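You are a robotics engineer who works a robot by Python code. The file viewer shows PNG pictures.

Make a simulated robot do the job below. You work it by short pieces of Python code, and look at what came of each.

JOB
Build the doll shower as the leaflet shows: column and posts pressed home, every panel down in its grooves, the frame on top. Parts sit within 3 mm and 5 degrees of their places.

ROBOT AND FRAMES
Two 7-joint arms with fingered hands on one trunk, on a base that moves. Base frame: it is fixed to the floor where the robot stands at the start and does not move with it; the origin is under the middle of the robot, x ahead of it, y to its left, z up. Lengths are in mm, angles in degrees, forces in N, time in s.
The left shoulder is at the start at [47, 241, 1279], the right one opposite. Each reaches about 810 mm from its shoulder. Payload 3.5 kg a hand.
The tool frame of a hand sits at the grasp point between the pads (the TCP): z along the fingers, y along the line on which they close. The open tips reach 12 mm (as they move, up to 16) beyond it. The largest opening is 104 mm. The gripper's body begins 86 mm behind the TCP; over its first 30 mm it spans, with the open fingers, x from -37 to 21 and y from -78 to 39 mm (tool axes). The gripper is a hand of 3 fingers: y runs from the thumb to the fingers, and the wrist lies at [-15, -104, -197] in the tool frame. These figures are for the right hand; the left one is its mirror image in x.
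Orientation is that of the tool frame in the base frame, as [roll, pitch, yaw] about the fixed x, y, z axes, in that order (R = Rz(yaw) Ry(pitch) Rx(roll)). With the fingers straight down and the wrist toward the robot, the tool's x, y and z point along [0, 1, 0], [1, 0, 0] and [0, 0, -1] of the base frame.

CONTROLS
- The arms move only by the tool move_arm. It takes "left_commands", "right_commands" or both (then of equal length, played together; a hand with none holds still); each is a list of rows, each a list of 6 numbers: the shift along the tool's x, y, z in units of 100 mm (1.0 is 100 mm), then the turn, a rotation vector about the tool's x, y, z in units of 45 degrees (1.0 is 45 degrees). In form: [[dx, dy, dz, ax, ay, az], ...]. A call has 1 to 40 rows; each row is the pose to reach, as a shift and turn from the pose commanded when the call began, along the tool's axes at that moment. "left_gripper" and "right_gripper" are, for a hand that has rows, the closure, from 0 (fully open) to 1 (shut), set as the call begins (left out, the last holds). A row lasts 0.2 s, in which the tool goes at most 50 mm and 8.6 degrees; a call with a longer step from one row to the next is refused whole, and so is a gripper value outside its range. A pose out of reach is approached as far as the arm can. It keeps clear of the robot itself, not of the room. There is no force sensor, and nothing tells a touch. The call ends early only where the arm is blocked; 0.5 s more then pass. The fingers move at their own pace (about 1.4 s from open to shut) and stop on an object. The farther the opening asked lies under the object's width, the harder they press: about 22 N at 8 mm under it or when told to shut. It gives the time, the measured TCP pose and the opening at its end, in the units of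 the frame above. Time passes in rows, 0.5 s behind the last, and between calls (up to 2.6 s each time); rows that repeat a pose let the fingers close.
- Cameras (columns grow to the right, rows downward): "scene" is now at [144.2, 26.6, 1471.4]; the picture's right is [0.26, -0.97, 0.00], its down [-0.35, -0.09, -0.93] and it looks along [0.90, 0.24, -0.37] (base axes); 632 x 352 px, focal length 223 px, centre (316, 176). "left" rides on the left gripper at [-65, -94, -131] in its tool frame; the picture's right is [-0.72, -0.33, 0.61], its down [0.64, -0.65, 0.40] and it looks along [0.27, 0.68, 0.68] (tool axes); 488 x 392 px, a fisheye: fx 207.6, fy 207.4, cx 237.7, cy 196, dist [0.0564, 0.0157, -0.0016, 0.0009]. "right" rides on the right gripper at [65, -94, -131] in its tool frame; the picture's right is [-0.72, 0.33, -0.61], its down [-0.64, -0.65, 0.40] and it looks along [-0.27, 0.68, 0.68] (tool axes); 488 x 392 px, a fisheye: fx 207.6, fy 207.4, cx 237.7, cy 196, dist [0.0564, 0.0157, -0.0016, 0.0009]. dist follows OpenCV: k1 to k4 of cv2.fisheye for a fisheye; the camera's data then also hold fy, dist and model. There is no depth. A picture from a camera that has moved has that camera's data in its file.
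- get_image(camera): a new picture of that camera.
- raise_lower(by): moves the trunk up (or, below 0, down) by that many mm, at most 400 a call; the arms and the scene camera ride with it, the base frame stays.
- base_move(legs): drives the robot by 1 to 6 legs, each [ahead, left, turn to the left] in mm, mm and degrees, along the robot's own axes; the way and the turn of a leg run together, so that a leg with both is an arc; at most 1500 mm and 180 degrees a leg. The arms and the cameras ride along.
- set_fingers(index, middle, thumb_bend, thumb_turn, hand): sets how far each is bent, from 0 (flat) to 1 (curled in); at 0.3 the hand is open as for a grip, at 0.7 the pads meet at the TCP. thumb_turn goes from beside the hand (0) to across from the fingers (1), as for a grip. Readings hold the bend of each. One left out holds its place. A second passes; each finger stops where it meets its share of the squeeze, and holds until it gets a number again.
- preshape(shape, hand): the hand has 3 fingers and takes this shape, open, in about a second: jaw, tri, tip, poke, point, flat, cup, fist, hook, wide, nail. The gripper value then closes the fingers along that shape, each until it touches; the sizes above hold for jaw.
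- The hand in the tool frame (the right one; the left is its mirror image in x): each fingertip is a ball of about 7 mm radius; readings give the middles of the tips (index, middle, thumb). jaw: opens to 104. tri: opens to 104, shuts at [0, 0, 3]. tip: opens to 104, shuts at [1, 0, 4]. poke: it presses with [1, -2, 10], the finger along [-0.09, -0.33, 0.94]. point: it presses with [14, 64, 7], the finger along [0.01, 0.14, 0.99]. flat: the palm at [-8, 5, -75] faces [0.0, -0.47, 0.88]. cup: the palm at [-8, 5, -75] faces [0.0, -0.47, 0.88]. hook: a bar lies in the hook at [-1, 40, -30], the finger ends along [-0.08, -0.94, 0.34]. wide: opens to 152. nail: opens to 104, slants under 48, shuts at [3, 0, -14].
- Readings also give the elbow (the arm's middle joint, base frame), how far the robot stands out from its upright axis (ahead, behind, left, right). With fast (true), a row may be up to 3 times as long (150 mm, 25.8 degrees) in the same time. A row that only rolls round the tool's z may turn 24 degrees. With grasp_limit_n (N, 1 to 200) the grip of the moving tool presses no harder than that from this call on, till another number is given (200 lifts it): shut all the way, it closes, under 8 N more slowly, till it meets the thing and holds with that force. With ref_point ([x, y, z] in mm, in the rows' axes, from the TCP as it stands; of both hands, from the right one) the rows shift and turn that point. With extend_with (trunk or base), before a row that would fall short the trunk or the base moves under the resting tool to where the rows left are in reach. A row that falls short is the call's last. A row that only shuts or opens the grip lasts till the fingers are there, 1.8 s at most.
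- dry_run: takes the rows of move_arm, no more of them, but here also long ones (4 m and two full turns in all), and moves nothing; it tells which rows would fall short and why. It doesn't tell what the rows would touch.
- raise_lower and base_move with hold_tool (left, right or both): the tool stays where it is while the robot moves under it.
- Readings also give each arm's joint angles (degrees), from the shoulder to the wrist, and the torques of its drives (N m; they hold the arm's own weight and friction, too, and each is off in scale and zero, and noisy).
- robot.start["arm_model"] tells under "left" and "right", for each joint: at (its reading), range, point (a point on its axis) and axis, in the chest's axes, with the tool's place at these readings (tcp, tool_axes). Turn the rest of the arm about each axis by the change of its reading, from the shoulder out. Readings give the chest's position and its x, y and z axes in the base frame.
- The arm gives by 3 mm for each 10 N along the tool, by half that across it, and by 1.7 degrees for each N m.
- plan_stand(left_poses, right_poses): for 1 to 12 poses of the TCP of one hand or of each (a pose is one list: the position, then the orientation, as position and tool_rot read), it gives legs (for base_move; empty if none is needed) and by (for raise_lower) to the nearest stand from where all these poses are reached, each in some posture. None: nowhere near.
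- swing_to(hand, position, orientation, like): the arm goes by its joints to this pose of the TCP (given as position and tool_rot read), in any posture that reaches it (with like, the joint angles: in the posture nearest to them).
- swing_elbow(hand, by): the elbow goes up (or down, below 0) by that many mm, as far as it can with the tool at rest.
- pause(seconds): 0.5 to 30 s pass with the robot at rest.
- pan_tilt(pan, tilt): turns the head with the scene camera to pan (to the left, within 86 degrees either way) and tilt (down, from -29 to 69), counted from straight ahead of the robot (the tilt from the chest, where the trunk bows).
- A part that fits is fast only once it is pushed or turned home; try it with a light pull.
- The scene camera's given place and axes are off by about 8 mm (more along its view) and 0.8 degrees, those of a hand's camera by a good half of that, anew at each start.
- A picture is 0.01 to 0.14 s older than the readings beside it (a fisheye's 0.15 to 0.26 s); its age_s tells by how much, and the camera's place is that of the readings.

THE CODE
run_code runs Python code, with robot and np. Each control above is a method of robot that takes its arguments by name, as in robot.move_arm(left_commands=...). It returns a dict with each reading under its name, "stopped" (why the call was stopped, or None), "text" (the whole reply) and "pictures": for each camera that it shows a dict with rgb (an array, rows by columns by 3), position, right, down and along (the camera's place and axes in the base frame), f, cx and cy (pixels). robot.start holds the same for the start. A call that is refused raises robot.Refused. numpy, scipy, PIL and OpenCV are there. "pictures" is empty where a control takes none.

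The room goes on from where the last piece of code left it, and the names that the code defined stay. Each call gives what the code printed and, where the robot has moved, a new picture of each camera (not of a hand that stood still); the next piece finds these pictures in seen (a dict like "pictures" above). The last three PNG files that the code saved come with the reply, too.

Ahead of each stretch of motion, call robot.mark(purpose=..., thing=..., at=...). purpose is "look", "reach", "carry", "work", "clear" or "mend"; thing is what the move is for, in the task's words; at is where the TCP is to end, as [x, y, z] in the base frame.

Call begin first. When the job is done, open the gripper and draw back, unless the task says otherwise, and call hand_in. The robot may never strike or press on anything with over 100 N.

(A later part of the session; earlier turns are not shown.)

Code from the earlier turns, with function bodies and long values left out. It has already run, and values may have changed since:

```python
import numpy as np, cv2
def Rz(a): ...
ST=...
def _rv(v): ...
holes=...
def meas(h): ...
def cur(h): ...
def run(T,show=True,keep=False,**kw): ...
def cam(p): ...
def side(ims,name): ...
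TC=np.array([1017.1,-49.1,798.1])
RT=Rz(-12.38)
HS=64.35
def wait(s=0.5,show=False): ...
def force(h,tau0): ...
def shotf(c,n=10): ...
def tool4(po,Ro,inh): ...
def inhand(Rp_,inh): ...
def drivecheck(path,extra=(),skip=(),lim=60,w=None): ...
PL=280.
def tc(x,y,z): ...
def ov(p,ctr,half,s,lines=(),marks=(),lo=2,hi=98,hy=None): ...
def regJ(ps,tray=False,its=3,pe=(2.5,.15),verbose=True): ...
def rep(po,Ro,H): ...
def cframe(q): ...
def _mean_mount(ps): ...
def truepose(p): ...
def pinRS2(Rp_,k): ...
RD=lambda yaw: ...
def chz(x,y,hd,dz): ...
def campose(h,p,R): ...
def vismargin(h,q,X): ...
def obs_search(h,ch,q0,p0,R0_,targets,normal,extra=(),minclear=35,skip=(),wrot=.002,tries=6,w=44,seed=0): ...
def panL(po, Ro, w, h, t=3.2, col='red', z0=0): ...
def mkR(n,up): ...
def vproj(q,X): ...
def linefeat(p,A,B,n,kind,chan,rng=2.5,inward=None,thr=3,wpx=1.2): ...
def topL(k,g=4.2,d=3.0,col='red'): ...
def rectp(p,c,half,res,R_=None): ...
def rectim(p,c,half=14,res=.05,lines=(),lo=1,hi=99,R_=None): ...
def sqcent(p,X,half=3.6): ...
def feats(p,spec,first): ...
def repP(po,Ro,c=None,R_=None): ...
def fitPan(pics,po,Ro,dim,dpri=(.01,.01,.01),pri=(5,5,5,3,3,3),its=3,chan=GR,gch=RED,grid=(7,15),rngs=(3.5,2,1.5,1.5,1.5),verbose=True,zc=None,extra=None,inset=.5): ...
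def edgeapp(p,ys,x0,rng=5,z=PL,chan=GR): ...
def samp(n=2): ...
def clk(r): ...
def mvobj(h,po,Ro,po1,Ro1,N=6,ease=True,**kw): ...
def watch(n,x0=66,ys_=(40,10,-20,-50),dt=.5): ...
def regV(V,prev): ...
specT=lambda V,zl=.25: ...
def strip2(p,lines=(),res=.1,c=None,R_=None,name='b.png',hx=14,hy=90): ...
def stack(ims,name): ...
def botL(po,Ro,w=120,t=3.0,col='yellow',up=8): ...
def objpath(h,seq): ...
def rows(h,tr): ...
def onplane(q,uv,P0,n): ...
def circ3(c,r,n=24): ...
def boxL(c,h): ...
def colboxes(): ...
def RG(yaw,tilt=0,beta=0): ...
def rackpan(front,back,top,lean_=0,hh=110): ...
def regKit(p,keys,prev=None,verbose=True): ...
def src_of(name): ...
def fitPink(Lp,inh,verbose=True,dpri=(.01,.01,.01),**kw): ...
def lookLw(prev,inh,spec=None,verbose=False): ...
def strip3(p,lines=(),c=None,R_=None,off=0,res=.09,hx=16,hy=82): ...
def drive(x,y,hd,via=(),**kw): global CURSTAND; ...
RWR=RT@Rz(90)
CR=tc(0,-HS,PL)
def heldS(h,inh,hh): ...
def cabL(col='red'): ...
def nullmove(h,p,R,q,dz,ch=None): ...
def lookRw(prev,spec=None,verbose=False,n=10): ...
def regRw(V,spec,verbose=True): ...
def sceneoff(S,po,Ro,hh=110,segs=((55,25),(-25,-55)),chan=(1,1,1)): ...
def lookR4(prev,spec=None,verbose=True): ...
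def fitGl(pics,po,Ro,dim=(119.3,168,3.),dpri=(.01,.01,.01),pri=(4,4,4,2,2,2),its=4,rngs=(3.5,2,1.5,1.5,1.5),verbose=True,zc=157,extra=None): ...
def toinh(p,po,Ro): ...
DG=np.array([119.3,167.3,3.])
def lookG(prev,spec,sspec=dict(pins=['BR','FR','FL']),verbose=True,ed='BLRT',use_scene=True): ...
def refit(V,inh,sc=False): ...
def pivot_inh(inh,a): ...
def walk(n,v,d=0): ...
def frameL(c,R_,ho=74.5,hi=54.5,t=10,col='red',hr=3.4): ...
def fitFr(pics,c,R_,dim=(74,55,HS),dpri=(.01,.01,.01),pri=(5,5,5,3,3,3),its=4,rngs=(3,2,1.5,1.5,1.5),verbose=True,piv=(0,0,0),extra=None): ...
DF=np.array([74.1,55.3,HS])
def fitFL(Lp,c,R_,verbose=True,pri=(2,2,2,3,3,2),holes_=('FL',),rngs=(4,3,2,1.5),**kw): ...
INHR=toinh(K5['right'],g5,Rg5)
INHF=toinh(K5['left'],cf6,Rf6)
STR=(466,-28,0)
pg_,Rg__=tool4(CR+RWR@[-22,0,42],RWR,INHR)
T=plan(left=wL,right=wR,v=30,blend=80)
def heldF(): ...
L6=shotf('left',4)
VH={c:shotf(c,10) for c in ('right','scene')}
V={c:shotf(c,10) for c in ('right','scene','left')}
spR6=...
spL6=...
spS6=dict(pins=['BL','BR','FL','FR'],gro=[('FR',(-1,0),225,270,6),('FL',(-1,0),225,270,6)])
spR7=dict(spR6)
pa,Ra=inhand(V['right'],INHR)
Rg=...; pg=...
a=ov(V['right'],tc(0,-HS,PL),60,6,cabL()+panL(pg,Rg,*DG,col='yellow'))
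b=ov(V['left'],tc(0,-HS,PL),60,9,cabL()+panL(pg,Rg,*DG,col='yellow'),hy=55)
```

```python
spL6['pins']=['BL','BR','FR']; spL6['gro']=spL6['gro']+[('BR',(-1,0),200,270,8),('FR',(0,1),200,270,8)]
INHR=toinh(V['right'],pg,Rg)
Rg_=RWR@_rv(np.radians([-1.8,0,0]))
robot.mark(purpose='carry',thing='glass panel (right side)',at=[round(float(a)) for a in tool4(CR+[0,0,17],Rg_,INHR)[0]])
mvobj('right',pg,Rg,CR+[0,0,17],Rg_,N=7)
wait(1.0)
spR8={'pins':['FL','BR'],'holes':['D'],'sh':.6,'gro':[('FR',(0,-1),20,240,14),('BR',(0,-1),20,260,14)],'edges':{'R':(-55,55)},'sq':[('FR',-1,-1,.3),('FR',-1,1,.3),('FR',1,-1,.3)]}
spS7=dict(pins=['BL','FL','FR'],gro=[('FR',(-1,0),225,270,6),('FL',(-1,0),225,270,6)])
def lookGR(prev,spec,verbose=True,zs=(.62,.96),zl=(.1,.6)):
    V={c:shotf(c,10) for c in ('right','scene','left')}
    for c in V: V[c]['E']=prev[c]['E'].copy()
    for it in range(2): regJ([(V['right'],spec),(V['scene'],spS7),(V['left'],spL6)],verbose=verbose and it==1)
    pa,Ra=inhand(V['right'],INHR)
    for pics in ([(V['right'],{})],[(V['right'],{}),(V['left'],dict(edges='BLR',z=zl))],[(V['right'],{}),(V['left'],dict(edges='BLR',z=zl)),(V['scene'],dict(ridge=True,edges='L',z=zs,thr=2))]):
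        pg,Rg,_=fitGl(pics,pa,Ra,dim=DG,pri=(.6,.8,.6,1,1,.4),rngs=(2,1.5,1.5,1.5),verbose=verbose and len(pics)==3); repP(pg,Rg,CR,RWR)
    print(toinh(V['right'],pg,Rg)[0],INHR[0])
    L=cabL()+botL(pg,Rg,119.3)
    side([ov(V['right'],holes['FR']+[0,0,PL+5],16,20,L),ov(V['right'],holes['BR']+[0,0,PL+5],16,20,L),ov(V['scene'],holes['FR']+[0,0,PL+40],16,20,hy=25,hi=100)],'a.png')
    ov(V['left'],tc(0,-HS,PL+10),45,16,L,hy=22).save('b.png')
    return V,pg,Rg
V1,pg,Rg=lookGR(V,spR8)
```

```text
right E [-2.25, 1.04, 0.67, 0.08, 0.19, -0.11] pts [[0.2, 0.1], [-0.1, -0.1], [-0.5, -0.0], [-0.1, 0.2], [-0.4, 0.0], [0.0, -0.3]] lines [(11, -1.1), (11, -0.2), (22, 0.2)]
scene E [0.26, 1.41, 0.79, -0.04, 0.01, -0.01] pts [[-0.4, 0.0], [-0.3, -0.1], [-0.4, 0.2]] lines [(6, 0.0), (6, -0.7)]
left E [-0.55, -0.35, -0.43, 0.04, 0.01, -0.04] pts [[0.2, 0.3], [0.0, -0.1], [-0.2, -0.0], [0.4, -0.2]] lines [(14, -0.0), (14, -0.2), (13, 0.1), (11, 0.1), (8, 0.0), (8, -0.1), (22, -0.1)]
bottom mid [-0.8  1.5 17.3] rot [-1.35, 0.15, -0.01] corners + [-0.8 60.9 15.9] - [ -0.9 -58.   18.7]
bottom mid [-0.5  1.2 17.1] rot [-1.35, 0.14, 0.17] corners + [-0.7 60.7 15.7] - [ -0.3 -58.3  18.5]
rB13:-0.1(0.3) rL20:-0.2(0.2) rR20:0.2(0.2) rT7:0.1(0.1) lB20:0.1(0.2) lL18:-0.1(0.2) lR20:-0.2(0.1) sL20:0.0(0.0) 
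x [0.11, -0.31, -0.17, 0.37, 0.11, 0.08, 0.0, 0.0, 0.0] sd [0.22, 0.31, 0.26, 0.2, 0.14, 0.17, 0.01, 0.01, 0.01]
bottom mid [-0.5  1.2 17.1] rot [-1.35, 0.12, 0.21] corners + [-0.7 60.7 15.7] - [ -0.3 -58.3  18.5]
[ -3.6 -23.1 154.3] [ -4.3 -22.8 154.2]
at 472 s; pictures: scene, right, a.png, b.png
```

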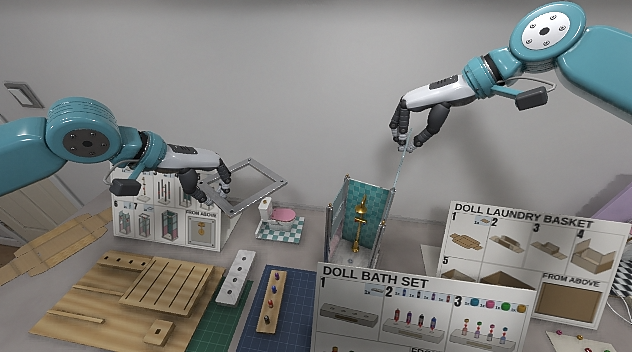

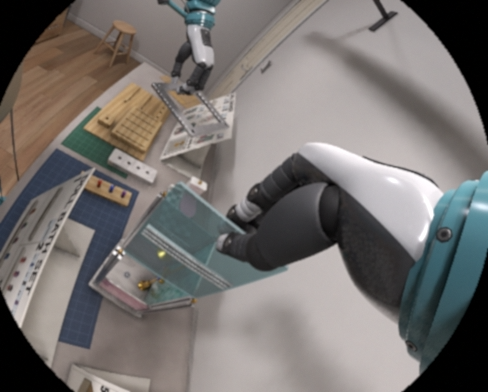

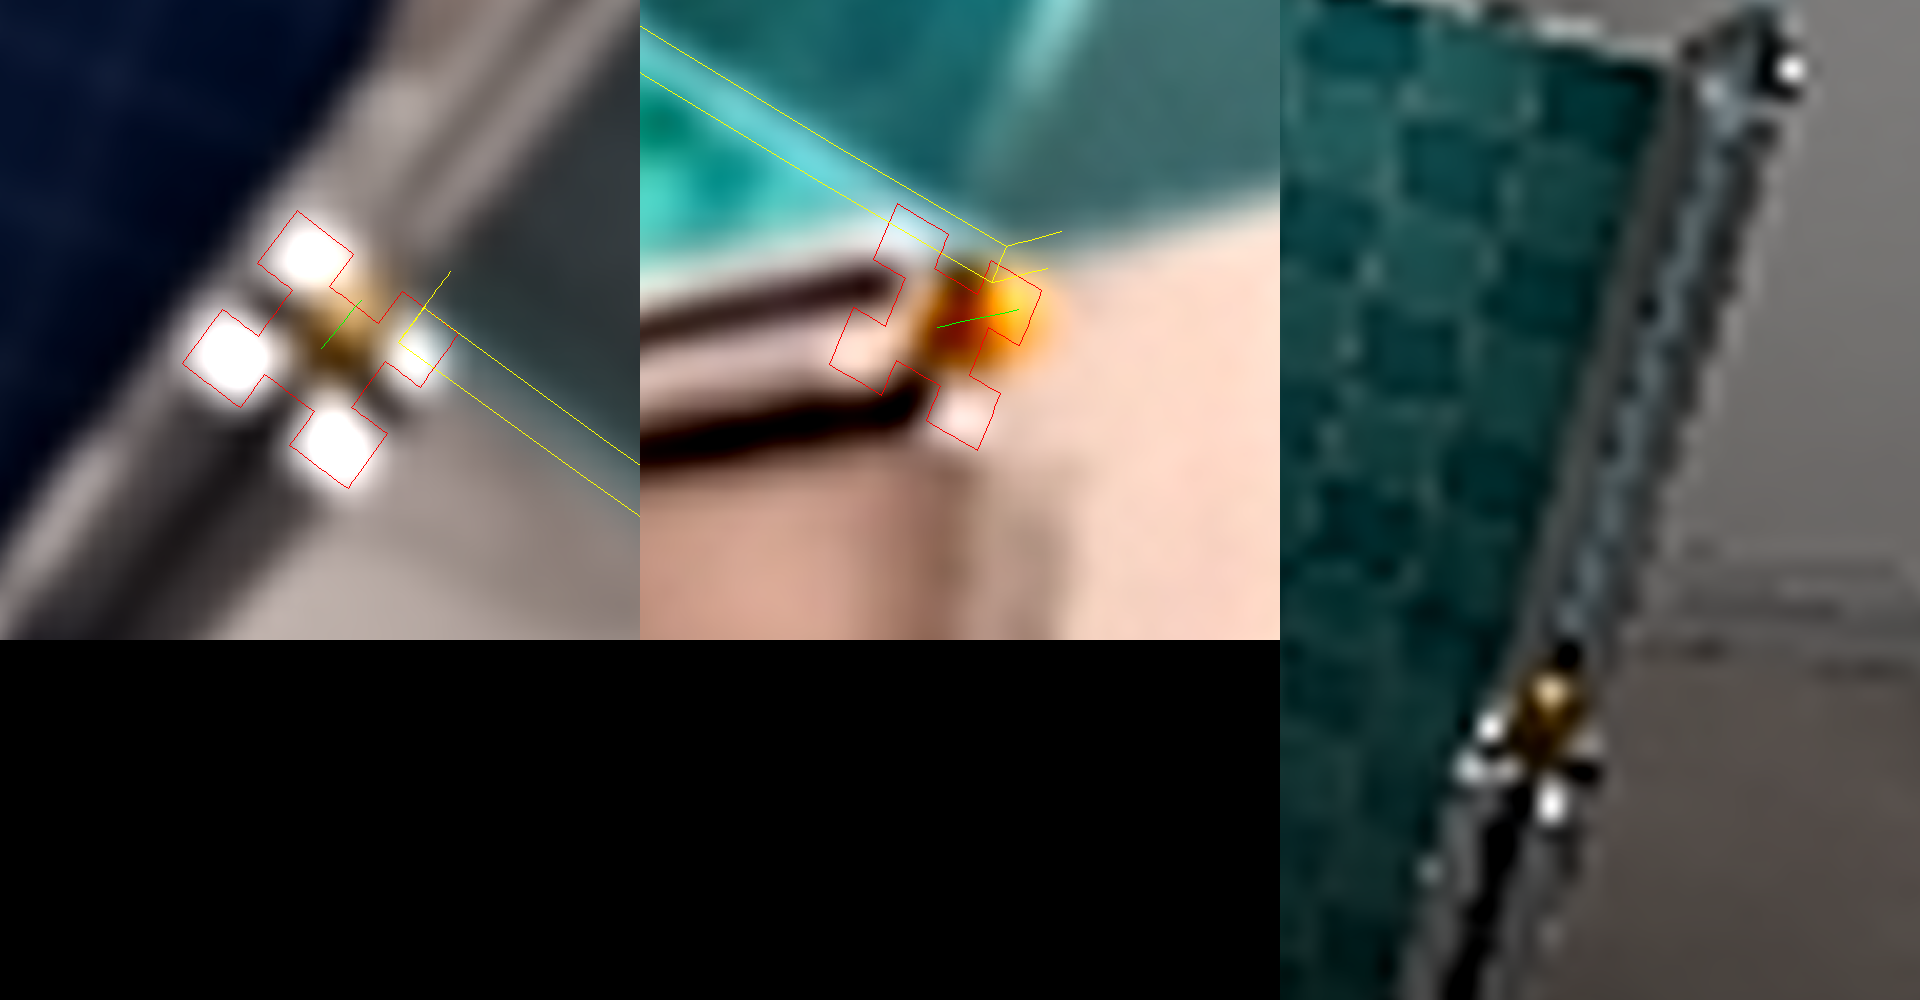

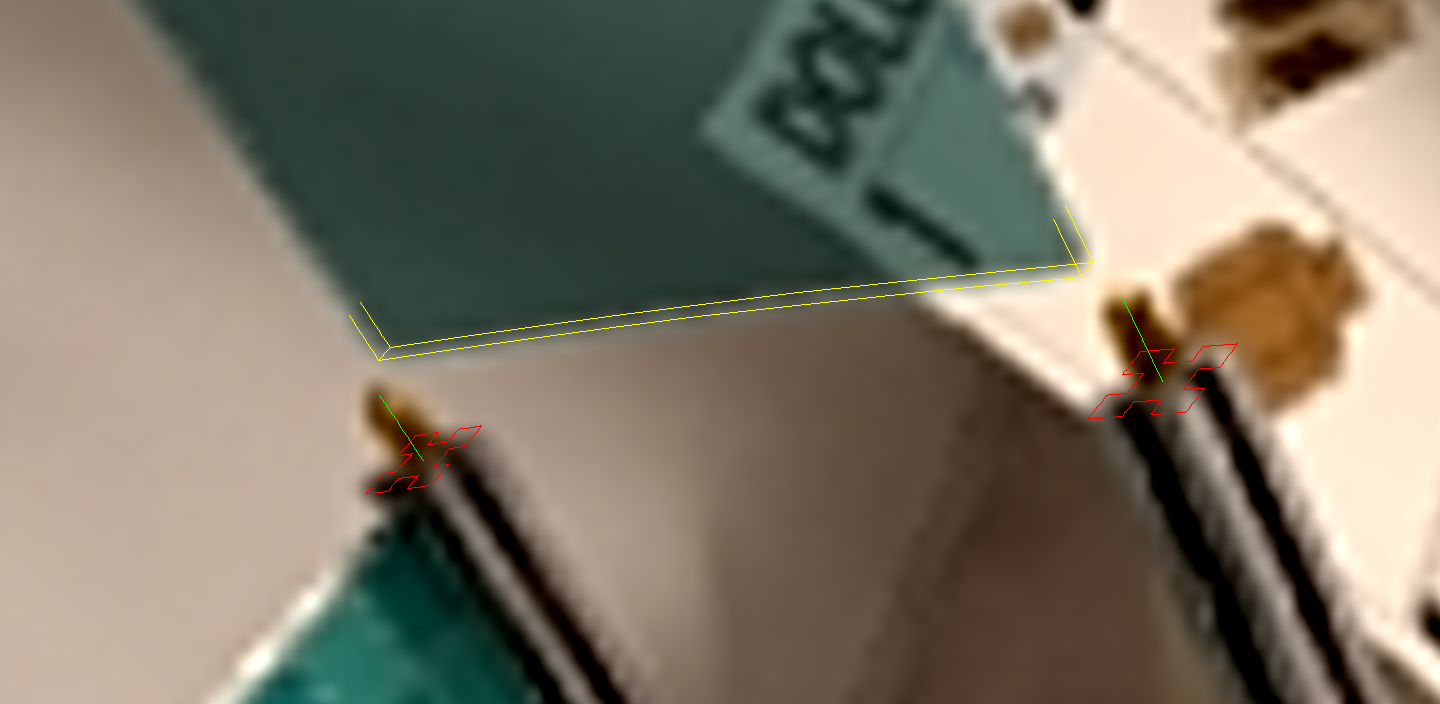

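```python
spS7=dict(pins=['BL','FL','FR'],gro=[('FR',(-1,0),215,270,8)])
INHR=toinh(V1['right'],pg,Rg)
Rg_=RWR@_rv(np.radians([-1.6,0,0.05]))
mvobj('right',pg,Rg,CR+RWR@[-0.1,0,3.9],Rg_,N=5)
wait(1.0)
V2,pg,Rg=lookGR(V1,spR8)
```

```text
right E [-1.1, 1.79, 0.22, 0.09, 0.22, -0.13] pts [[0.1, -0.1], [-0.0, -0.1], [-0.6, -0.2], [-0.3, 0.2], [-0.3, -0.0], [0.2, -0.2]] lines [(11, -1.1), (14, -0.2), (22, 0.1)]
scene E [-0.27, 1.06, -0.18, -0.04, -0.01, -0.0] pts [[-0.2, 0.1], [0.0, -0.0], [-0.1, 0.0]] lines [(8, -0.1)]
left E [-0.74, -0.36, -0.66, 0.04, 0.02, -0.03] pts [[0.2, 0.3], [0.1, -0.4], [-0.3, 0.1], [0.4, -0.1]] lines [(14, -0.0), (14, -0.2), (13, 0.1), (11, 0.1), (8, 0.0), (8, -0.1), (22, -0.0)]
bottom mid [0.4 0.2 4.2] rot [-1.69, -0.0, -0.12] corners + [ 0.5 59.7  2.5] - [  0.3 -59.3   6. ]
bottom mid [ 0.6 -0.5  4.5] rot [-1.89, -0.01, 0.15] corners + [ 0.4 59.   2.5] - [  0.7 -60.    6.4]
rB13:-0.0(0.3) rL18:-0.3(0.5) rR20:0.2(0.3) rT7:-0.0(0.1) lB20:-0.1(0.1) lL20:-0.0(0.2) lR20:-0.2(0.2) sL20:-0.0(0.1) 
x [-0.09, 0.15, 0.26, -0.03, 0.06, -0.04, 0.0, -0.0, 0.0] sd [0.23, 0.31, 0.26, 0.2, 0.14, 0.17, 0.01, 0.01, 0.01]
bottom mid [ 0.6 -0.5  4.4] rot [-1.9, 0.0, 0.12] corners + [ 0.5 59.   2.4] - [  0.7 -60.    6.4]
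[ -3.5 -23.3 154. ] [ -3.6 -23.1 154.3]
at 474 s; pictures: scene, right, a.png, b.png
```

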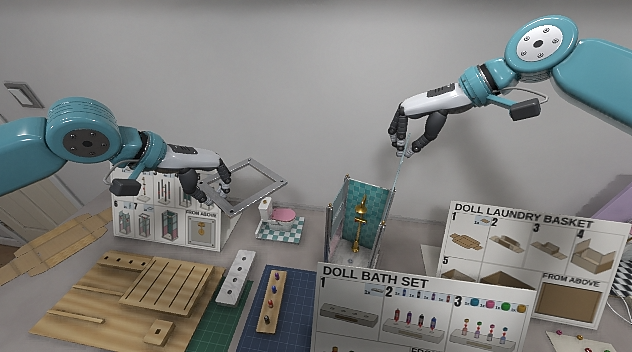

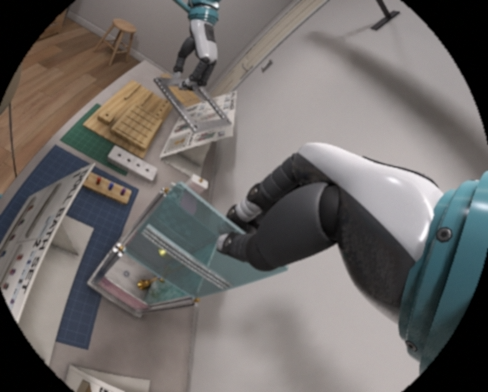

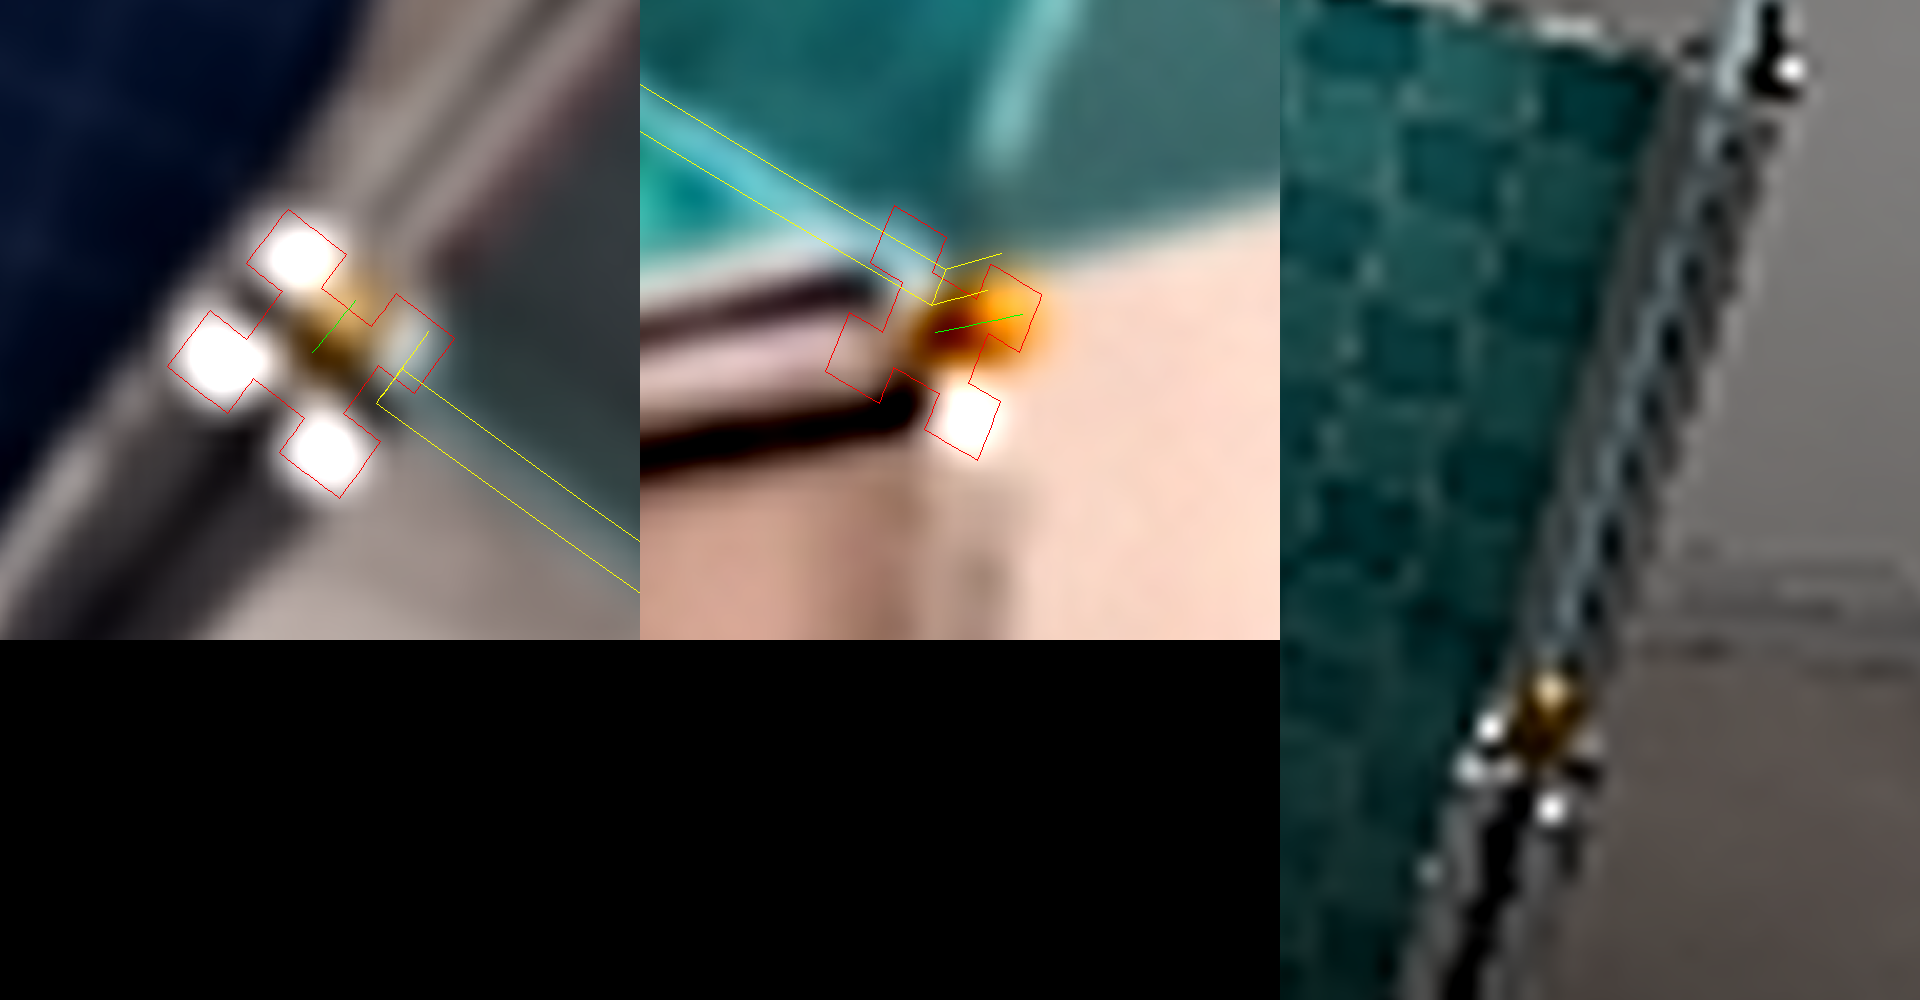

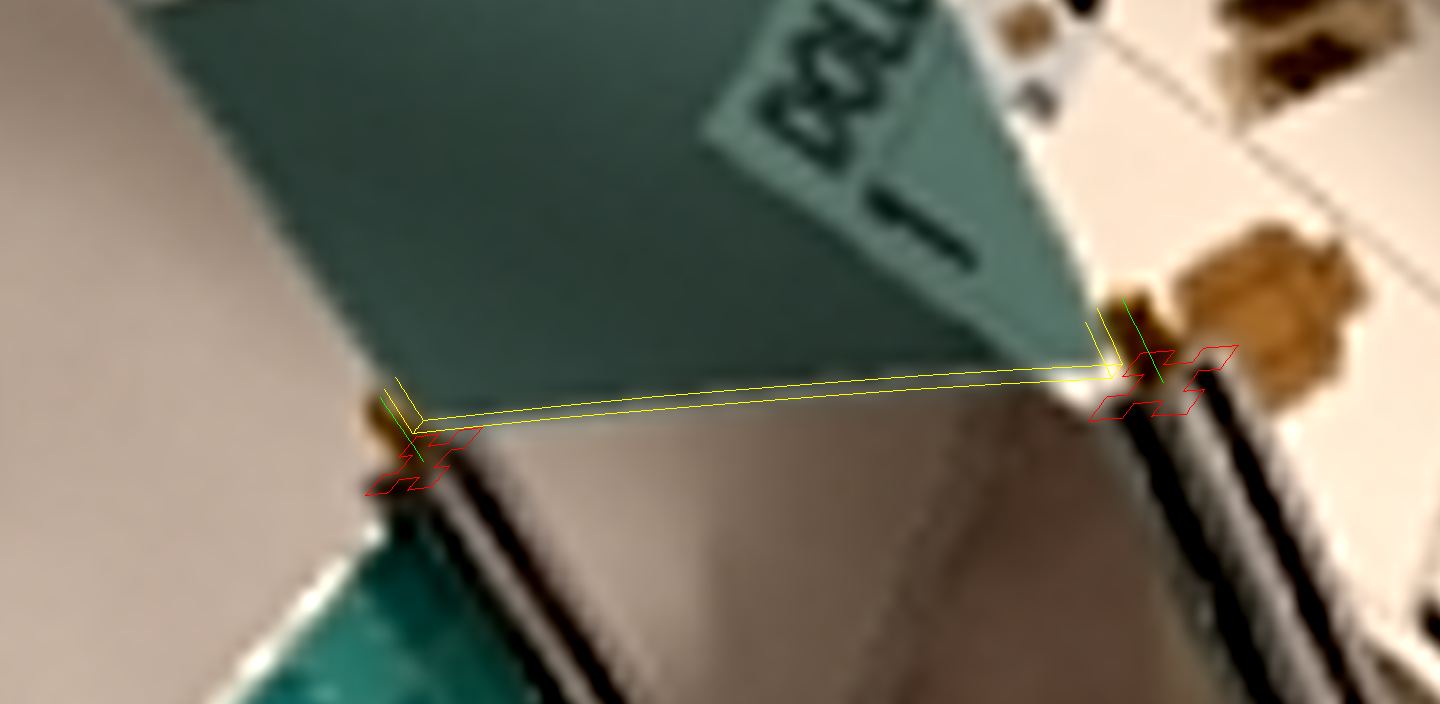

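```python
INHR=toinh(V2['right'],pg,Rg)
mvobj('right',pg,Rg,pg+RWR@[-0.6,0.4,-1.0],Rg,N=2)
wait(0.8)
V3,pg,Rg=lookGR(V2,spR8,verbose=False)
```

```text
bottom mid [ 0.2 -0.2  3.4] rot [-1.64, -0.09, -0.08] corners + [ 0.3 59.3  1.7] - [  0.1 -59.7   5.1]
bottom mid [ 0.5 -1.   3.4] rot [-1.86, -0.09, 0.15] corners + [ 0.4 58.5  1.5] - [  0.7 -60.4   5.3]
bottom mid [ 0.5 -1.   3.3] rot [-1.87, -0.07, 0.09] corners + [ 0.4 58.5  1.4] - [  0.6 -60.4   5.3]
[ -3.5 -23.1 154.1] [ -3.5 -23.3 154. ]
at 476 s; pictures: scene, a.png, b.png
```

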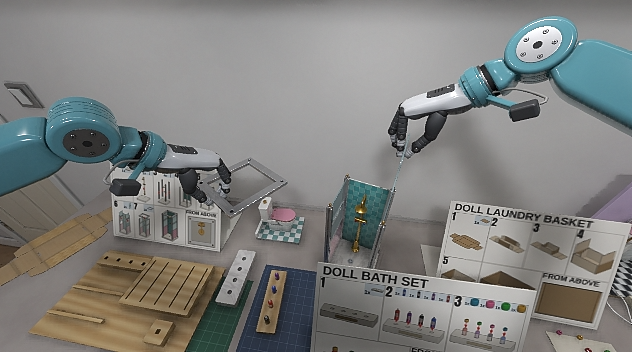

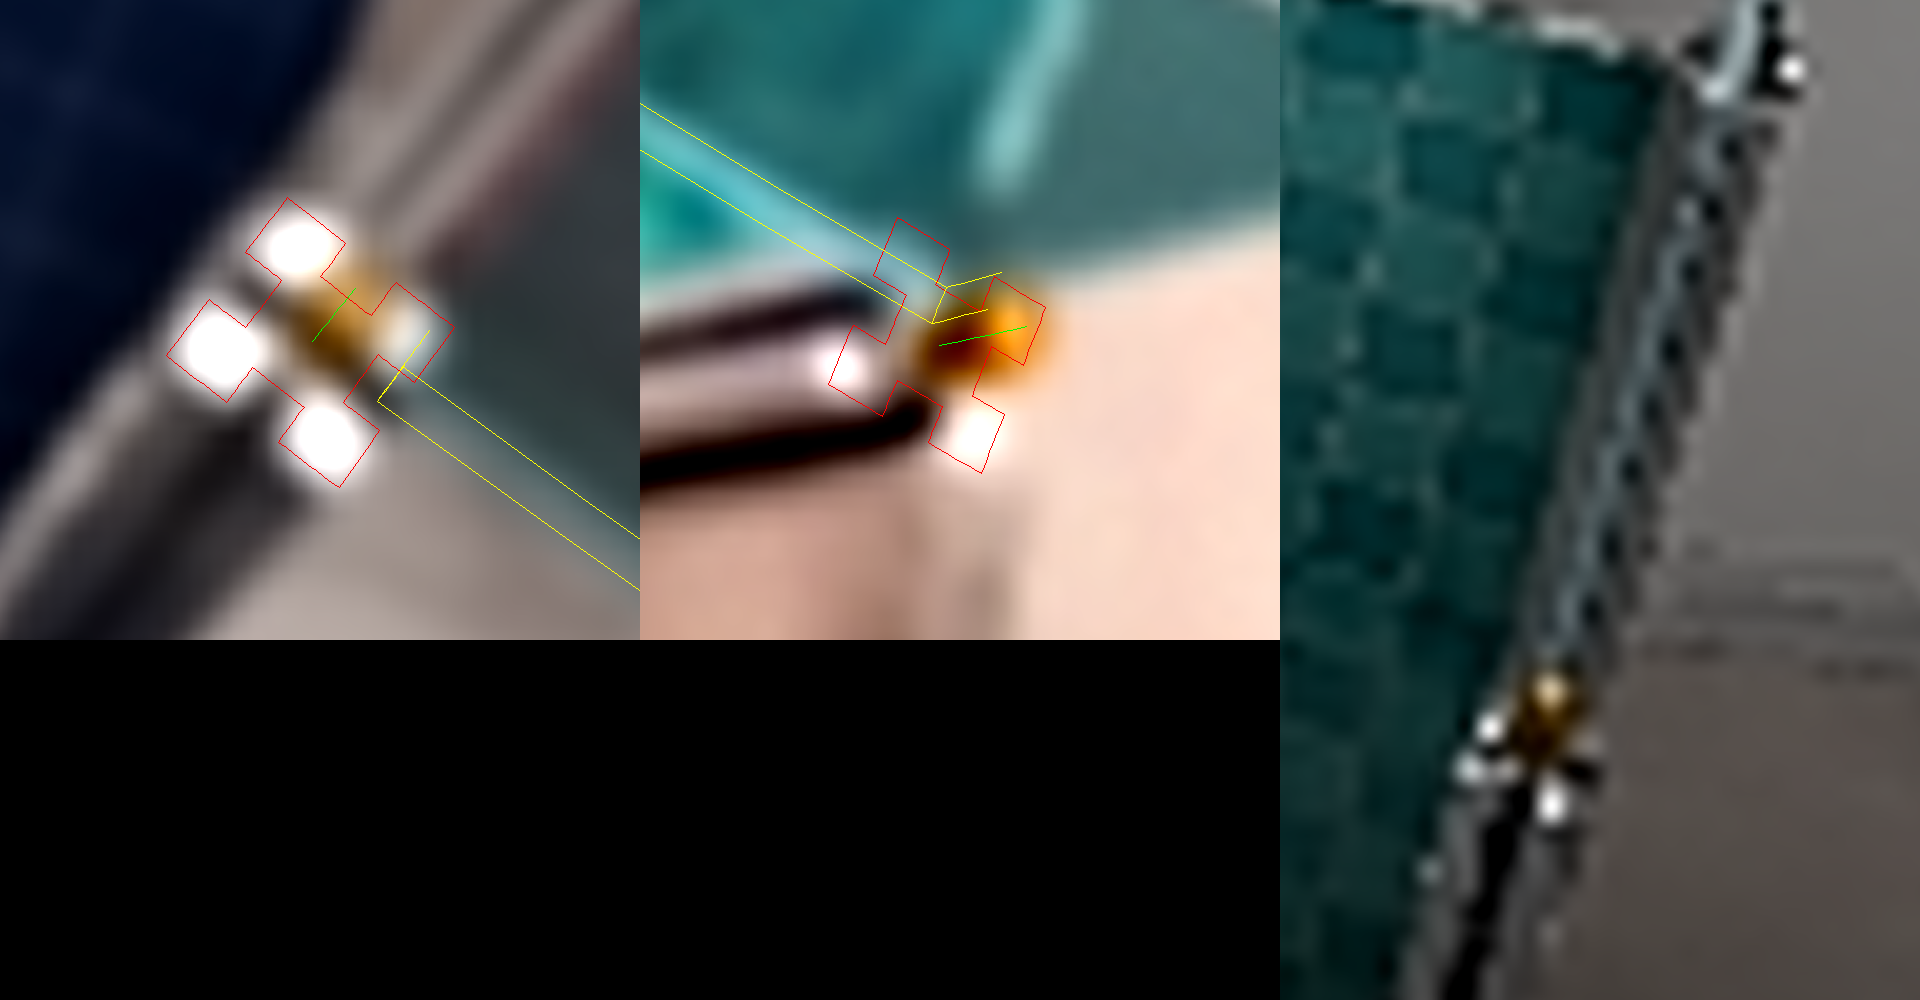

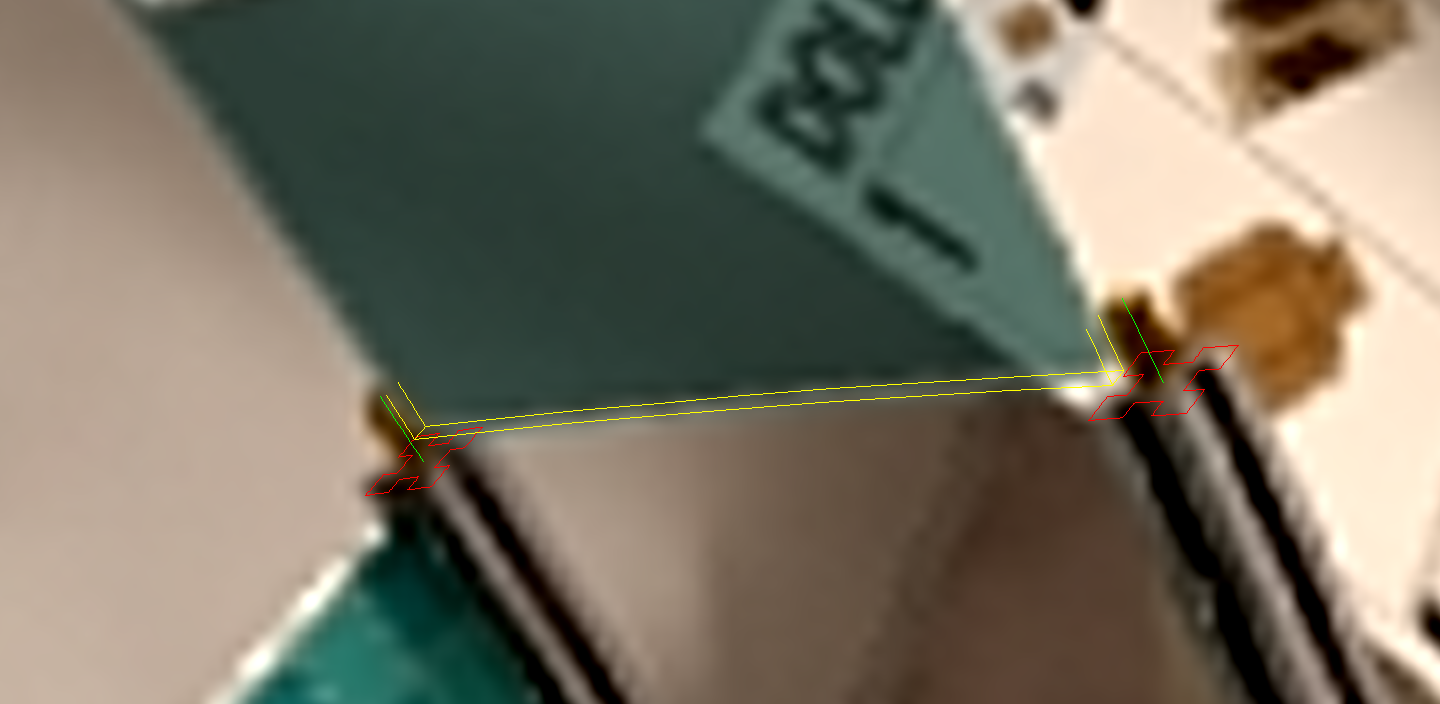

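```python
INHR=toinh(V3['right'],pg,Rg); tauR=np.array(ST['right_joint torques'])
robot.mark(purpose='work',thing='glass panel (right side)',at=[round(float(a)) for a in cur('right')[0]-[0,0,4]])
run({'right':objpath('right',[(pg,Rg,0),(pg+RWR@[-.4,.8,-.3],Rg,2),(pg+RWR@[-.4,.8,-3.6],Rg,3)])},keep=True,show=False)
wait(0.6); print('F',force('right',tauR))
V4,pg,Rg=lookGR(V3,spR8,verbose=False)
```

```text
F [0.7 0.7 0.2]
bottom mid [-0.9  0.6 -0.3] rot [-1.61, -0.15, -0.07] corners + [-0.8 60.1 -2. ] - [ -1.  -58.8   1.4]
bottom mid [-0.5  0.1 -0.4] rot [-1.7, -0.16, 0.12] corners + [-0.7 59.6 -2.2] - [ -0.4 -59.3   1.3]
bottom mid [-0.6  0.1 -0.5] rot [-1.7, -0.12, 0.07] corners + [-0.6 59.6 -2.3] - [ -0.5 -59.3   1.3]
[ -3.3 -23.1 154.3] [ -3.5 -23.1 154.1]
at 478 s; pictures: scene, right, a.png, b.png
```

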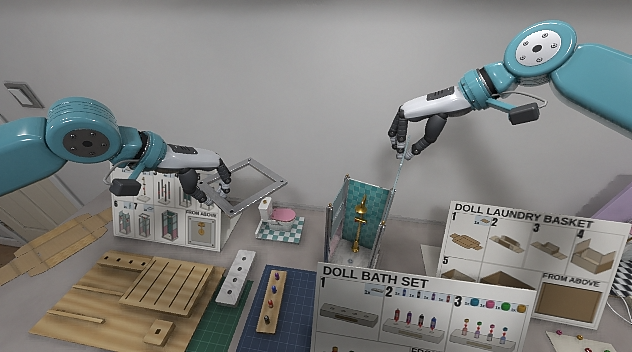

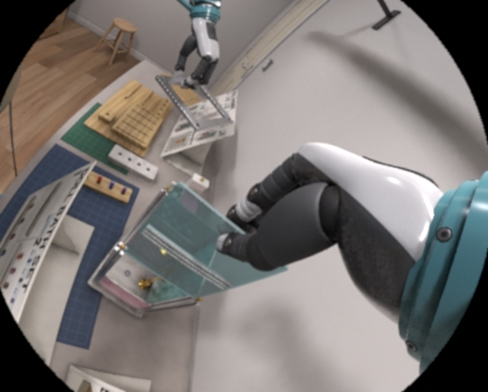

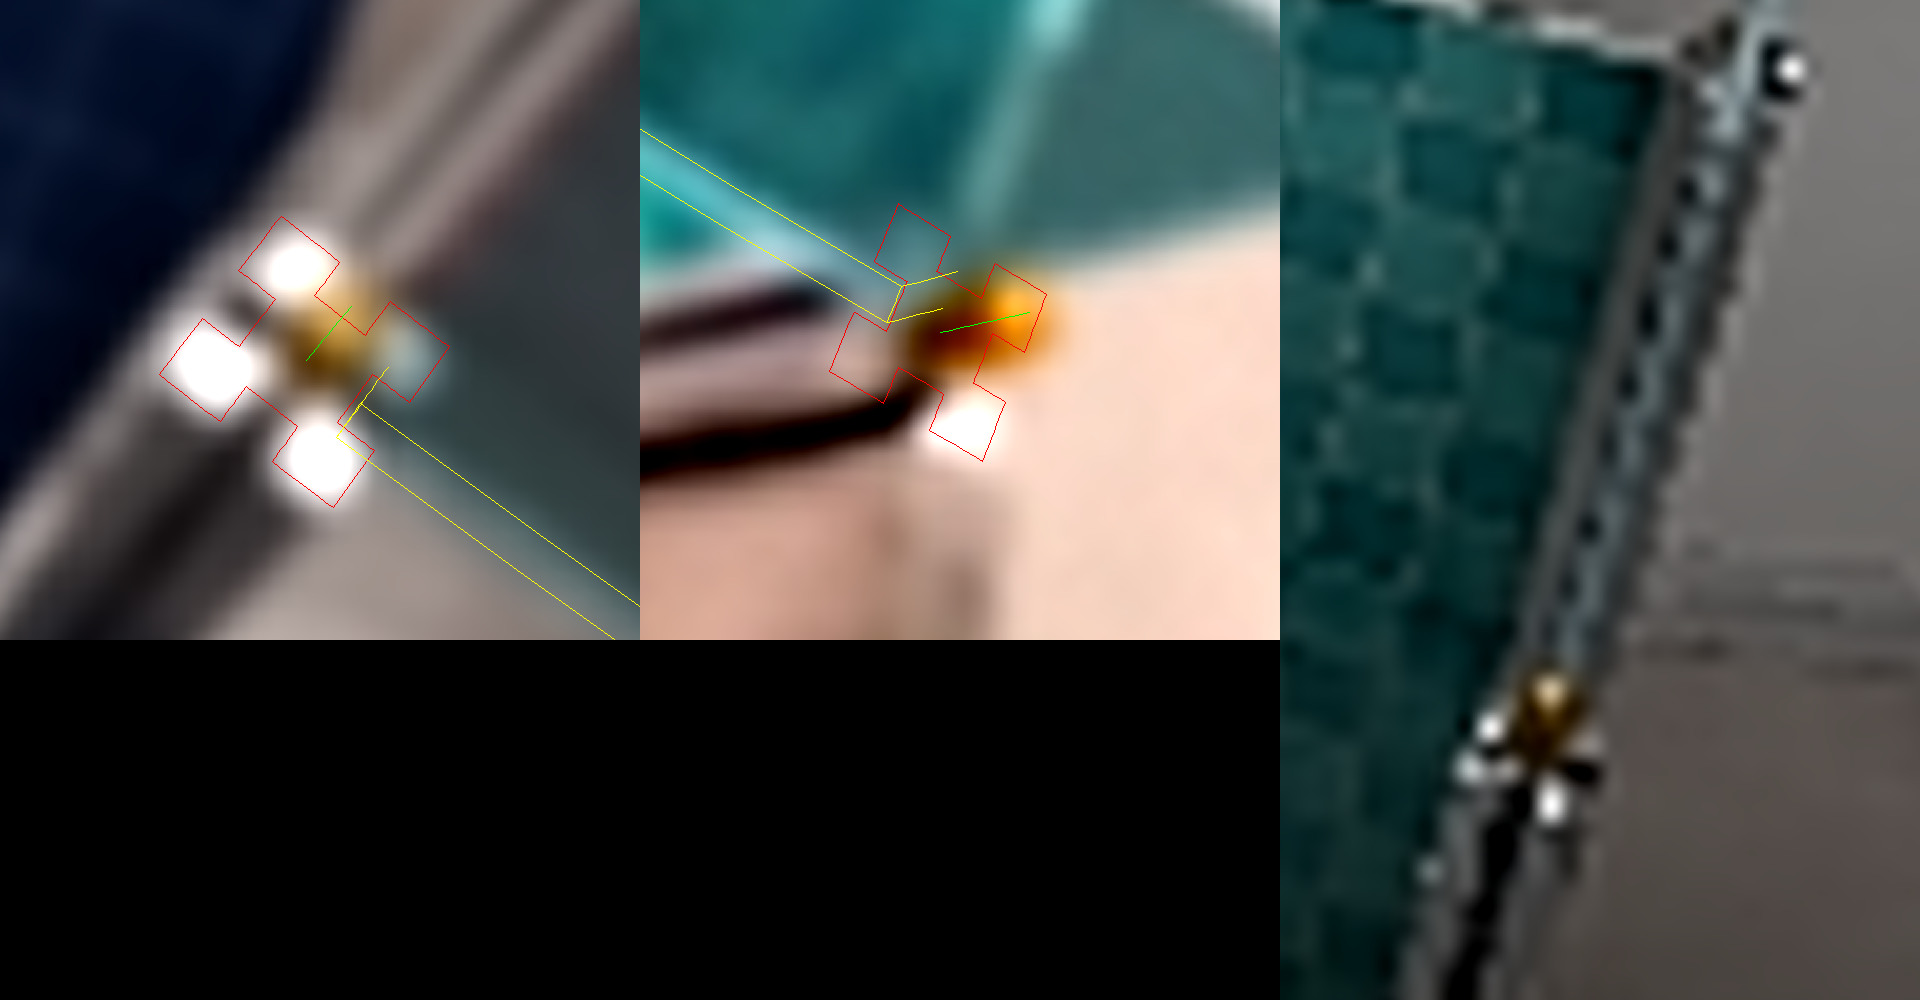

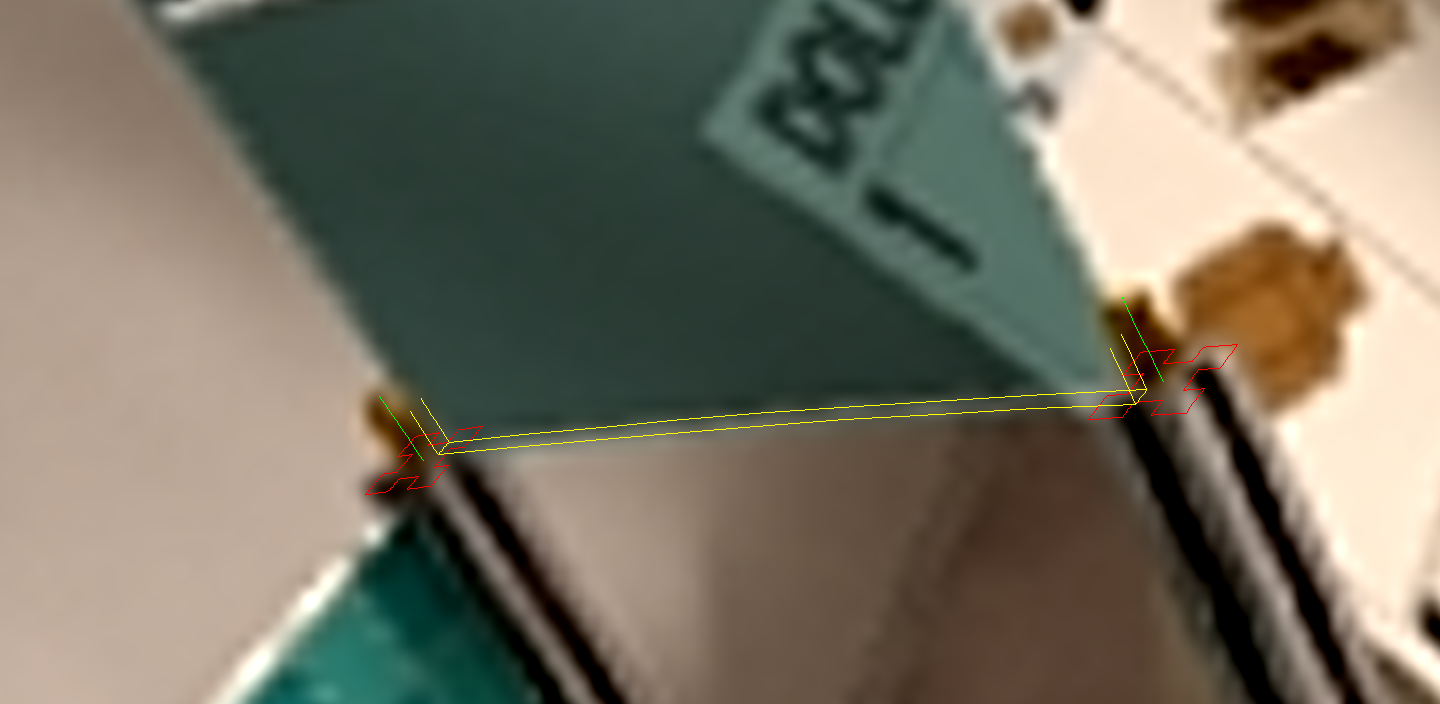

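```python
INHR=toinh(V4['right'],pg,Rg)
R1=Rz(0.2)@Rg; p1=pg+RWR@[.35,0.05,0]
run({'right':objpath('right',[(pg,Rg,0),(p1,R1,2),(p1+[0,0,-3.5],R1,3)])},keep=True,show=False)
wait(0.6); print('F',force('right',tauR))
V5,pg,Rg=lookGR(V4,spR8,verbose=False)
```

```text
F [0.3 0.4 0.5]
bottom mid [-0.4  0.5 -5. ] rot [-1.79, -0.03, -0.15] corners + [-0.3 60.  -6.9] - [ -0.6 -59.   -3.2]
bottom mid [-0.3  0.1 -4.9] rot [-1.89, -0.04, 0.07] corners + [-0.3 59.6 -6.9] - [ -0.2 -59.4  -3. ]
bottom mid [-0.3  0.1 -4.9] rot [-1.88, -0.04, 0.09] corners + [-0.4 59.5 -6.9] - [ -0.2 -59.4  -3. ]
[ -3.6 -23.2 154.1] [ -3.3 -23.1 154.3]
at 480 s; pictures: scene, right, a.png, b.png
```

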